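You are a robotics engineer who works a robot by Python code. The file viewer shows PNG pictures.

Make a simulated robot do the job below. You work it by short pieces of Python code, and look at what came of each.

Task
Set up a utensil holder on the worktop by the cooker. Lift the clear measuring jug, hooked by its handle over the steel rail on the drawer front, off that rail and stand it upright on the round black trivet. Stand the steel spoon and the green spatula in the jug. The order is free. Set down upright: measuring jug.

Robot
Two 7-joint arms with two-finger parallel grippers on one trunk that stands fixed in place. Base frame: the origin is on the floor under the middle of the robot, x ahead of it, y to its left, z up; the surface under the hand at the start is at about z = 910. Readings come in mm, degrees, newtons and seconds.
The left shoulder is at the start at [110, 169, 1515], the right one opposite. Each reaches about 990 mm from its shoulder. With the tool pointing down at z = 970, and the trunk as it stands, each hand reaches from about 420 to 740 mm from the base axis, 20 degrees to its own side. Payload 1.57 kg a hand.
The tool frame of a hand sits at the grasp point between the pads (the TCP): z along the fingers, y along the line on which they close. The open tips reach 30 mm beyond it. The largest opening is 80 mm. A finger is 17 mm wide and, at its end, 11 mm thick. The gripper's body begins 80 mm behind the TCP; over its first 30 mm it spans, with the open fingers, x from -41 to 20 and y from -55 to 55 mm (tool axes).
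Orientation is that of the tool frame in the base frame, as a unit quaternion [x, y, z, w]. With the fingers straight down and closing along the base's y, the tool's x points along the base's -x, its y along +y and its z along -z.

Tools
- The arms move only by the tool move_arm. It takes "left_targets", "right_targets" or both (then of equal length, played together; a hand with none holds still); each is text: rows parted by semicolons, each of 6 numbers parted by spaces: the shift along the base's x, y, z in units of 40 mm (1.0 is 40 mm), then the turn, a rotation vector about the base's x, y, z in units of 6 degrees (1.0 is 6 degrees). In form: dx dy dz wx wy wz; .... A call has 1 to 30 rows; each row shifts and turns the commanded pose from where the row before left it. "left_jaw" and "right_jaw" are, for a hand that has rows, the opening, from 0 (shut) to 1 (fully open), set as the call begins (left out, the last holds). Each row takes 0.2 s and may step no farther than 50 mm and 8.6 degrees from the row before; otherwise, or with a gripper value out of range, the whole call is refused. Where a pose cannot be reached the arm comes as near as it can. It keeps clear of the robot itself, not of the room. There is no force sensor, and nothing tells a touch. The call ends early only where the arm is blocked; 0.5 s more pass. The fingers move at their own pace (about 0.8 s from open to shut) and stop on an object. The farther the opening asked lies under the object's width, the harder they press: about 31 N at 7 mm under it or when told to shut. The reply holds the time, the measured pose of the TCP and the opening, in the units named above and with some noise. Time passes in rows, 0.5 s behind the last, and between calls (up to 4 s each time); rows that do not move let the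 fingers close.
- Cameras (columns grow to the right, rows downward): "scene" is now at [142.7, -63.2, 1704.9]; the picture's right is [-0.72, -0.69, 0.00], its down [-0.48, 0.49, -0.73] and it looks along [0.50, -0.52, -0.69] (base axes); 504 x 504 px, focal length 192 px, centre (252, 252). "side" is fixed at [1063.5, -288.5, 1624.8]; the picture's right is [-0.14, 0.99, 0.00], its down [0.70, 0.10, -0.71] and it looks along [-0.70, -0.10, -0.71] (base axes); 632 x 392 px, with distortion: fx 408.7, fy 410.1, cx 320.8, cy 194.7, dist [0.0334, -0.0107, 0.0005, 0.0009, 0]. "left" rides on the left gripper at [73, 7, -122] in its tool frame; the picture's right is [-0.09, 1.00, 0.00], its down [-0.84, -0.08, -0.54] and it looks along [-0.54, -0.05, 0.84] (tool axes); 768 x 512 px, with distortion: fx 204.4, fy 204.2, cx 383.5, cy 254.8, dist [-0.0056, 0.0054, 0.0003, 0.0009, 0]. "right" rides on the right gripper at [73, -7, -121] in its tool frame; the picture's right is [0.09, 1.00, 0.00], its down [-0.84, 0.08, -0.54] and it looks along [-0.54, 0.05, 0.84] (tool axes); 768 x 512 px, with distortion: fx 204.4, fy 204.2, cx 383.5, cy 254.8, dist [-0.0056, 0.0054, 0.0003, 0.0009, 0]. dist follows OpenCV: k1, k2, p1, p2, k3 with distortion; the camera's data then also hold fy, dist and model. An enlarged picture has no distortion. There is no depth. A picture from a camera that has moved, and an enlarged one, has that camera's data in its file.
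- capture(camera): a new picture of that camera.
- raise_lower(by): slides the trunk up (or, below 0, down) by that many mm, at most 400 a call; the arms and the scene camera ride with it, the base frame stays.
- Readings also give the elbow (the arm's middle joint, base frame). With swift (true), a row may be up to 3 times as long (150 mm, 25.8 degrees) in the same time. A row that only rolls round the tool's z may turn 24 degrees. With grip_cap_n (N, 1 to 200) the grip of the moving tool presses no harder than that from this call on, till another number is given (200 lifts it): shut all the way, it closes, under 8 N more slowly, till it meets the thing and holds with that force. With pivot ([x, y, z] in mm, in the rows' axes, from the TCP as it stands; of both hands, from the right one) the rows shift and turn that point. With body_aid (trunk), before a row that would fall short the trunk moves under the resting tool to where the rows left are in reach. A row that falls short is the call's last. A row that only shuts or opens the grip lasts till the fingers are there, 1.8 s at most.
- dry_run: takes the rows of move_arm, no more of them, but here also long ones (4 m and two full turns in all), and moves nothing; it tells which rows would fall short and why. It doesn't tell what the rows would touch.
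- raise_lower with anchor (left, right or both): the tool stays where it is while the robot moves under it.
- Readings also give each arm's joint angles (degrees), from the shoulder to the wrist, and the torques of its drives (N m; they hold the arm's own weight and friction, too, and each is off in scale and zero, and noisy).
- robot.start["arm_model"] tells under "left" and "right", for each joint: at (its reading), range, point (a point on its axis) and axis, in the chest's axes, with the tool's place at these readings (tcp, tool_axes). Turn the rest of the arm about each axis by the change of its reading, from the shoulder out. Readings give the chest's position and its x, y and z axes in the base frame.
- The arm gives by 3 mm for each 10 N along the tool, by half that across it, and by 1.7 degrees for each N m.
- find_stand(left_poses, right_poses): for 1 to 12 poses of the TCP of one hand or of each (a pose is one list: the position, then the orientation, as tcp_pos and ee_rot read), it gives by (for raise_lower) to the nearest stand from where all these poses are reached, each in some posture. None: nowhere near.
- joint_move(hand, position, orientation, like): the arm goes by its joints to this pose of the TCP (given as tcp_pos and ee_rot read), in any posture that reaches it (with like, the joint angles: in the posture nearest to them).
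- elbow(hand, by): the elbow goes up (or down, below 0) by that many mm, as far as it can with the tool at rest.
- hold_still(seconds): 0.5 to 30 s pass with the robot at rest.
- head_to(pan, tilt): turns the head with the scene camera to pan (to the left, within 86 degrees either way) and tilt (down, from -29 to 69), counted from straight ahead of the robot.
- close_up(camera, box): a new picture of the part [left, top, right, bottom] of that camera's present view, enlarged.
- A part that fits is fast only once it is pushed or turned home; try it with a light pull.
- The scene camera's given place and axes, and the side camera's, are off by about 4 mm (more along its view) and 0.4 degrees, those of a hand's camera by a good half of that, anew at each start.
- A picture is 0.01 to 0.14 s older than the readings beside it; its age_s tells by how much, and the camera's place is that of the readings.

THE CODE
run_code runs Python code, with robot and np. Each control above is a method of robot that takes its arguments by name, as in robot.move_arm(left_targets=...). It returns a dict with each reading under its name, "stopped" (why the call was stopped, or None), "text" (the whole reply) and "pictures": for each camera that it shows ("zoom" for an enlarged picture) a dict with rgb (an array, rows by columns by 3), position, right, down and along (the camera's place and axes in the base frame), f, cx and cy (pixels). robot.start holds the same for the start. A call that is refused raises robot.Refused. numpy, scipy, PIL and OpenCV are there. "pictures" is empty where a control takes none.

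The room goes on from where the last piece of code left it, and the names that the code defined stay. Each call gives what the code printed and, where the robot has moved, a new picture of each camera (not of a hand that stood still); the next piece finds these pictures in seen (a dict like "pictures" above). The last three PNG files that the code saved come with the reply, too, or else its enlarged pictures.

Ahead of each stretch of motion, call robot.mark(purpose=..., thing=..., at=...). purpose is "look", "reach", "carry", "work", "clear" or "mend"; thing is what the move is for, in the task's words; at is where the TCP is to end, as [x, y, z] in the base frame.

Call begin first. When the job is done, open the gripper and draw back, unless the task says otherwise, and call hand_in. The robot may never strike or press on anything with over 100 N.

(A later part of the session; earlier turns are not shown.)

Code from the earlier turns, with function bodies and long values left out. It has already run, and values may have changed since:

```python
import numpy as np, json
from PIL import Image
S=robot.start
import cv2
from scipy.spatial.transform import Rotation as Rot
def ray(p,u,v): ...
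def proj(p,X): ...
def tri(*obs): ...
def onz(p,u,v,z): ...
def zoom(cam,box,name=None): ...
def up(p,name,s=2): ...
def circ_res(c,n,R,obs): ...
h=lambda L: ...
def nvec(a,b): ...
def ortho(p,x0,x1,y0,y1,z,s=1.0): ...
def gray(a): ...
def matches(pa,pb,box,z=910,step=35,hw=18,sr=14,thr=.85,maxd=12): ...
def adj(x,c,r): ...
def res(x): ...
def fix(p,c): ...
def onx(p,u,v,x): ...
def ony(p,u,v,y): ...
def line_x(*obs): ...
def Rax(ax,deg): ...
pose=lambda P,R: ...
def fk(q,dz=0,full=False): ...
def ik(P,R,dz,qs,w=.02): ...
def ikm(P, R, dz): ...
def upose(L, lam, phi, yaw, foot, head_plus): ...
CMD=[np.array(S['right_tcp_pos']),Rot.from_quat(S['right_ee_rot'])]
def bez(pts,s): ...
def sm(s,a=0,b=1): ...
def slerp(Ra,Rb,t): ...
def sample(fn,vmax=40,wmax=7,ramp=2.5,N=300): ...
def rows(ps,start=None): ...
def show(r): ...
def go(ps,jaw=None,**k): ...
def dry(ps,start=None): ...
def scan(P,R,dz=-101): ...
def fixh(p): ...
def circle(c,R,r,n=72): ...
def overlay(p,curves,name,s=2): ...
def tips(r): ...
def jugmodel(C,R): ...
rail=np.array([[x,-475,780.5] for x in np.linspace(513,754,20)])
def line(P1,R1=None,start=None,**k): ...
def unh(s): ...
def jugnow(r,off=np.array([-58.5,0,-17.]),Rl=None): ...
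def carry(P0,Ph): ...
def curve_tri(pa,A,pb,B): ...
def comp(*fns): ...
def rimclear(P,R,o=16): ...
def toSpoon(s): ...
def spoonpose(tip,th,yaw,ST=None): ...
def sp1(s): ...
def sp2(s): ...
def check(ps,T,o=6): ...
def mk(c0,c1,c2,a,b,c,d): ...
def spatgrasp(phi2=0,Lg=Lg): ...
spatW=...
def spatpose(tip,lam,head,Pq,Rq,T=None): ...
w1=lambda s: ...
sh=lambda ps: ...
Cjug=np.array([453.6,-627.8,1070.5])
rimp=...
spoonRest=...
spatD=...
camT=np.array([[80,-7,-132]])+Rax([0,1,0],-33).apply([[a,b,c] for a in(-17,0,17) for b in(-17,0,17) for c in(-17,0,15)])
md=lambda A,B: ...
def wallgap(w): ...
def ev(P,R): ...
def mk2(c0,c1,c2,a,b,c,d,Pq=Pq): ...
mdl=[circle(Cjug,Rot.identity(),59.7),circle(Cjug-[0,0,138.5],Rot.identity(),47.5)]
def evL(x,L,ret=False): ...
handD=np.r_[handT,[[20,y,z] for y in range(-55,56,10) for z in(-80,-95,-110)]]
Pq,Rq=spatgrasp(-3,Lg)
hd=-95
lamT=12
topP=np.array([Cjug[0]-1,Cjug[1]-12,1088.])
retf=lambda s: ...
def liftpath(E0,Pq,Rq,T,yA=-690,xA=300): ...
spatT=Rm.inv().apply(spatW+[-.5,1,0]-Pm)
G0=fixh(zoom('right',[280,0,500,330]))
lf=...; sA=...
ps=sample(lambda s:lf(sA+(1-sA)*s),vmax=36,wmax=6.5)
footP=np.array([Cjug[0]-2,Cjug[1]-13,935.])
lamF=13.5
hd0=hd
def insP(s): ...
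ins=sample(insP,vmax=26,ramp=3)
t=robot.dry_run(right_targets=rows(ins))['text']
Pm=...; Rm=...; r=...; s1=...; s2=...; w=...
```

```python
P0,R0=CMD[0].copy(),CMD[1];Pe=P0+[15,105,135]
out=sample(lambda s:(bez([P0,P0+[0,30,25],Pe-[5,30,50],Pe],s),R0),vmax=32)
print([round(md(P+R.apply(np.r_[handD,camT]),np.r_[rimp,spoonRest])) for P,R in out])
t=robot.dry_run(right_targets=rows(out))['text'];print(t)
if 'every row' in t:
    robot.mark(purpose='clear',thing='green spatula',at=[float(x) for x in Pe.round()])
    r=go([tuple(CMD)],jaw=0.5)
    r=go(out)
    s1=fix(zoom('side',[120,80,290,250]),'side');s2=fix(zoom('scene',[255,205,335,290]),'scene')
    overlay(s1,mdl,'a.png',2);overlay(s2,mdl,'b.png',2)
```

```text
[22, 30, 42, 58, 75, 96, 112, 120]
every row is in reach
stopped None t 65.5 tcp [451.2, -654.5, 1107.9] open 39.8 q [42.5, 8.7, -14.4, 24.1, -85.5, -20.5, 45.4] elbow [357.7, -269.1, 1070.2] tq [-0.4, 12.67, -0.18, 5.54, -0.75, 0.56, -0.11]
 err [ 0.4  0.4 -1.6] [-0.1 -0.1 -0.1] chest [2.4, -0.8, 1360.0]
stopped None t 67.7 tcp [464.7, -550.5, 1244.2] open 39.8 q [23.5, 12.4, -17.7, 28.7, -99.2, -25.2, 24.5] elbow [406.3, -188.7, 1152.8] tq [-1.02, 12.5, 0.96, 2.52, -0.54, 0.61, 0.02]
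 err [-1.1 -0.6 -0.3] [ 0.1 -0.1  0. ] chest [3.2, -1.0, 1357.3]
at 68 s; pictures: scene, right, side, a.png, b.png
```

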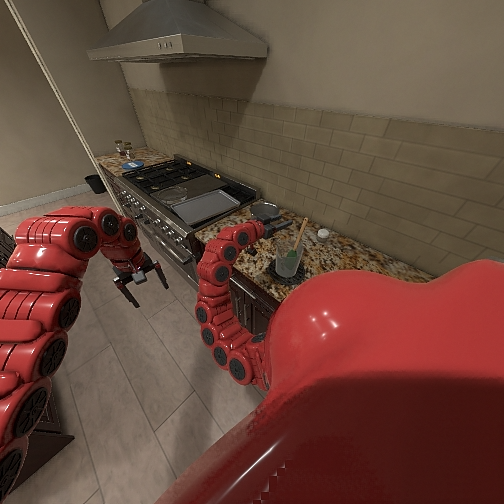

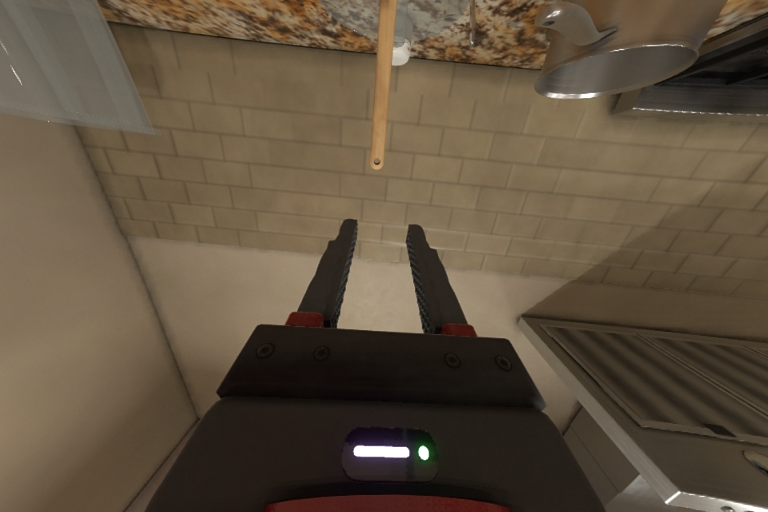

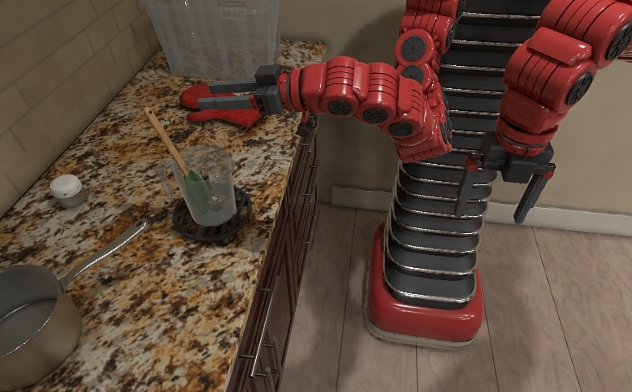

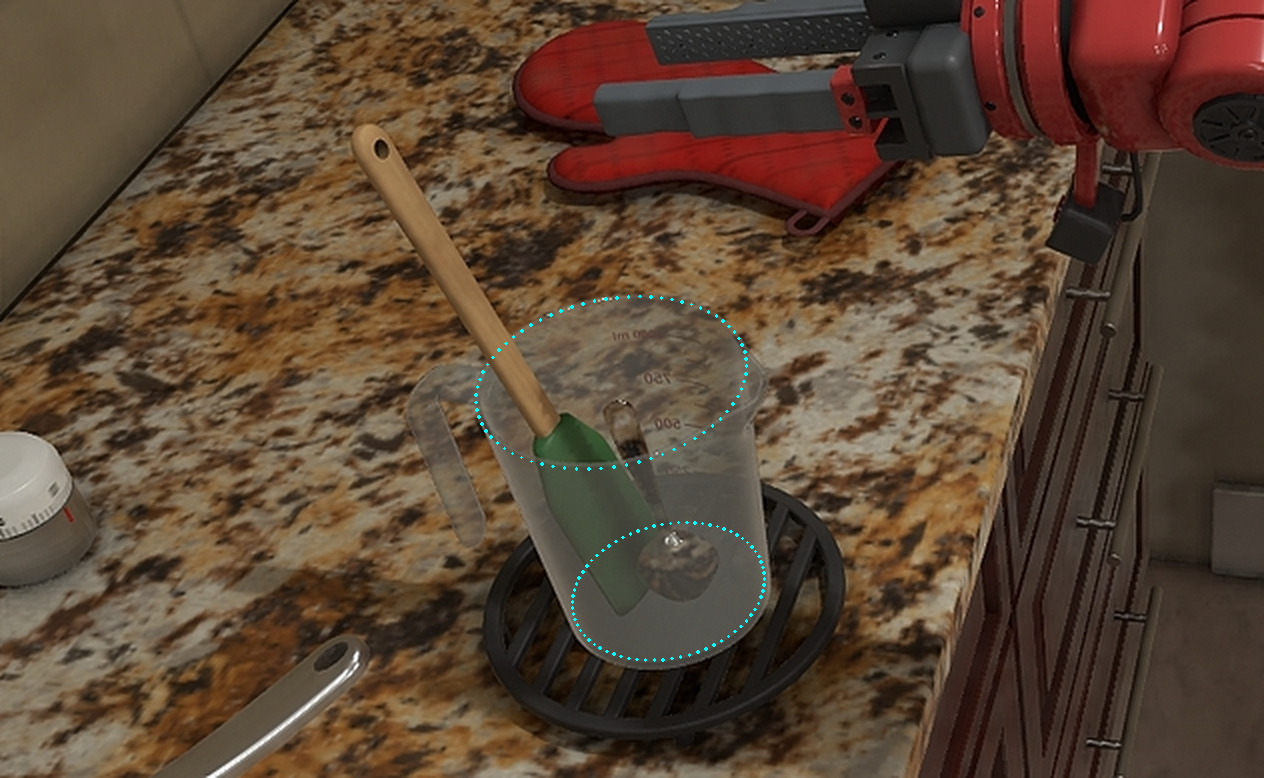

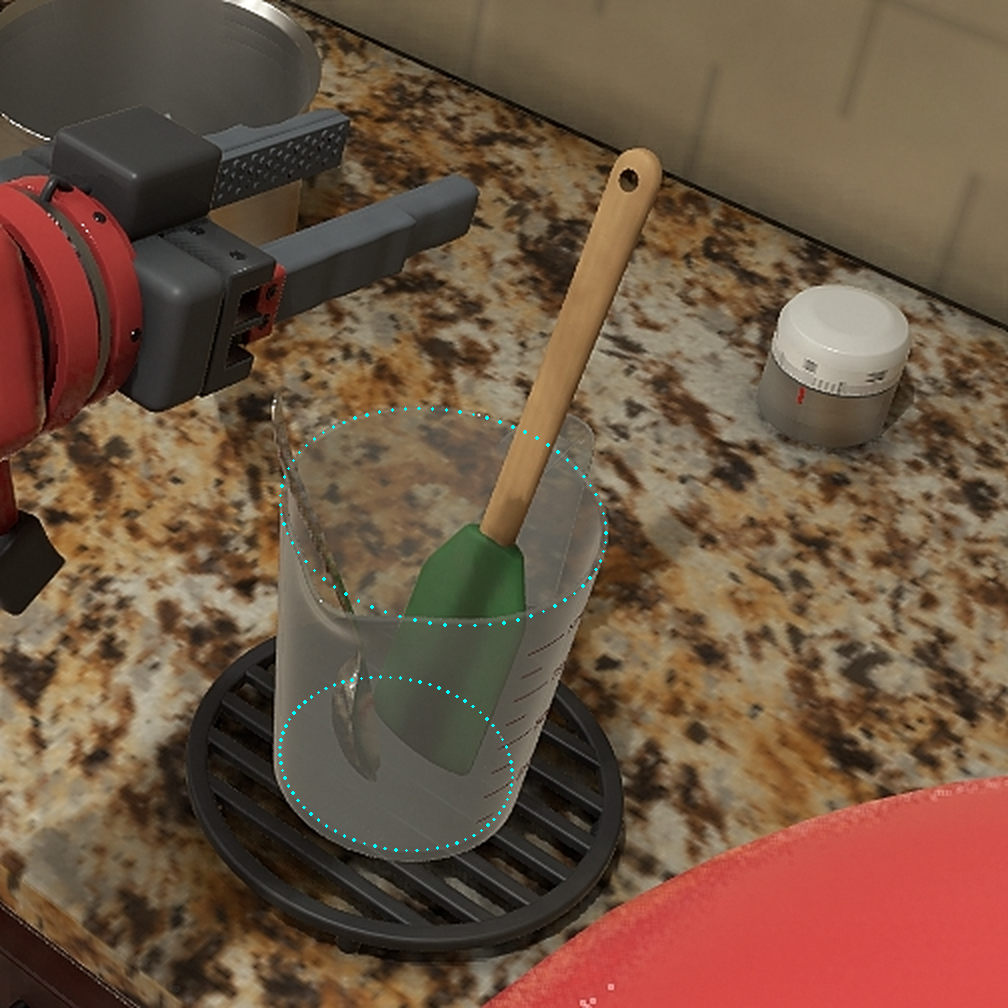

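```python
now=robot.capture(camera='side')['pictures']['side'];A=S['pictures']['side']['rgb'];B=now['rgb']
Image.fromarray(np.hstack([A[:,:340],B[:,:340]])).resize((1360,784),Image.LANCZOS).save('a.png')
s3=fix(zoom('side',[120,80,290,250]),'side');print('change since last picture',np.abs(cv2.GaussianBlur(s3['rgb'].astype(np.float32),(0,0),2)-cv2.GaussianBlur(s1['rgb'].astype(np.float32),(0,0),2)).max())
z=fix(zoom('side',[220,270,360,392]),'side');overlay(z,[rail],'b.png',1)
hole=tri((s1,381/2,149/2),(s2,628/2,180/2));print(hole,np.degrees(np.arctan2(np.hypot(*(hole[0]-footP)[:2]),hole[0][2]-931)))
```

```text
change since last picture 1.2648621
(array([ 448.2, -706.1, 1181.1]), [0.0, 0.0]) 14.651966219335929
at 68 s; pictures: a.png, b.png
```

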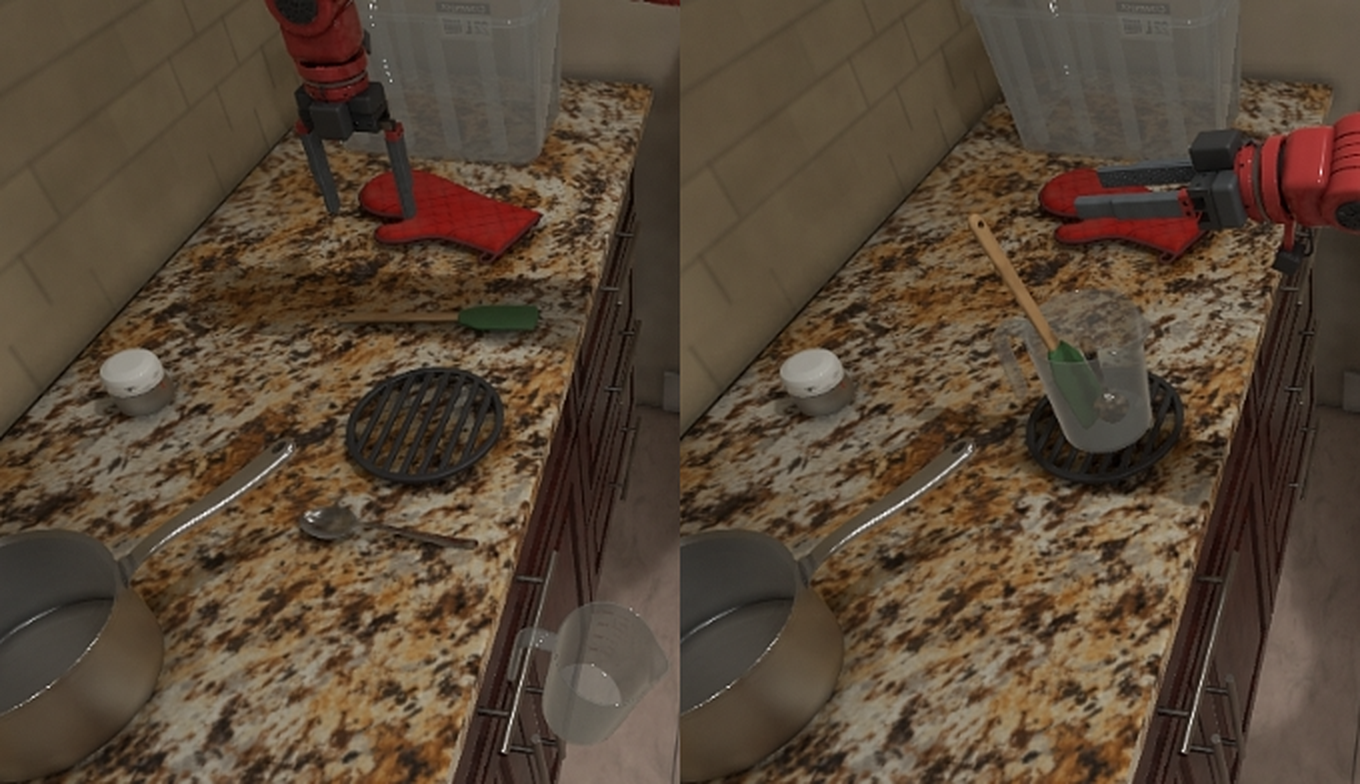

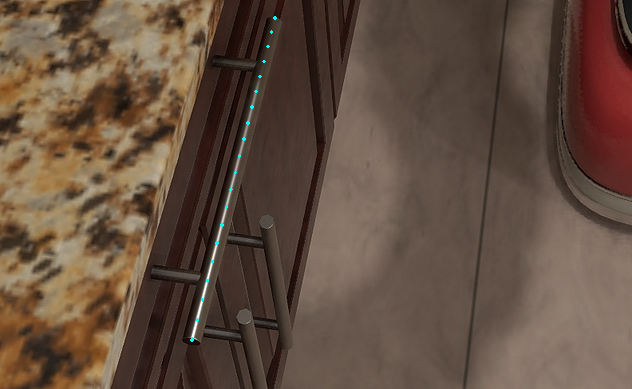

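Request:
hand_in()

```text
Handed in.
```

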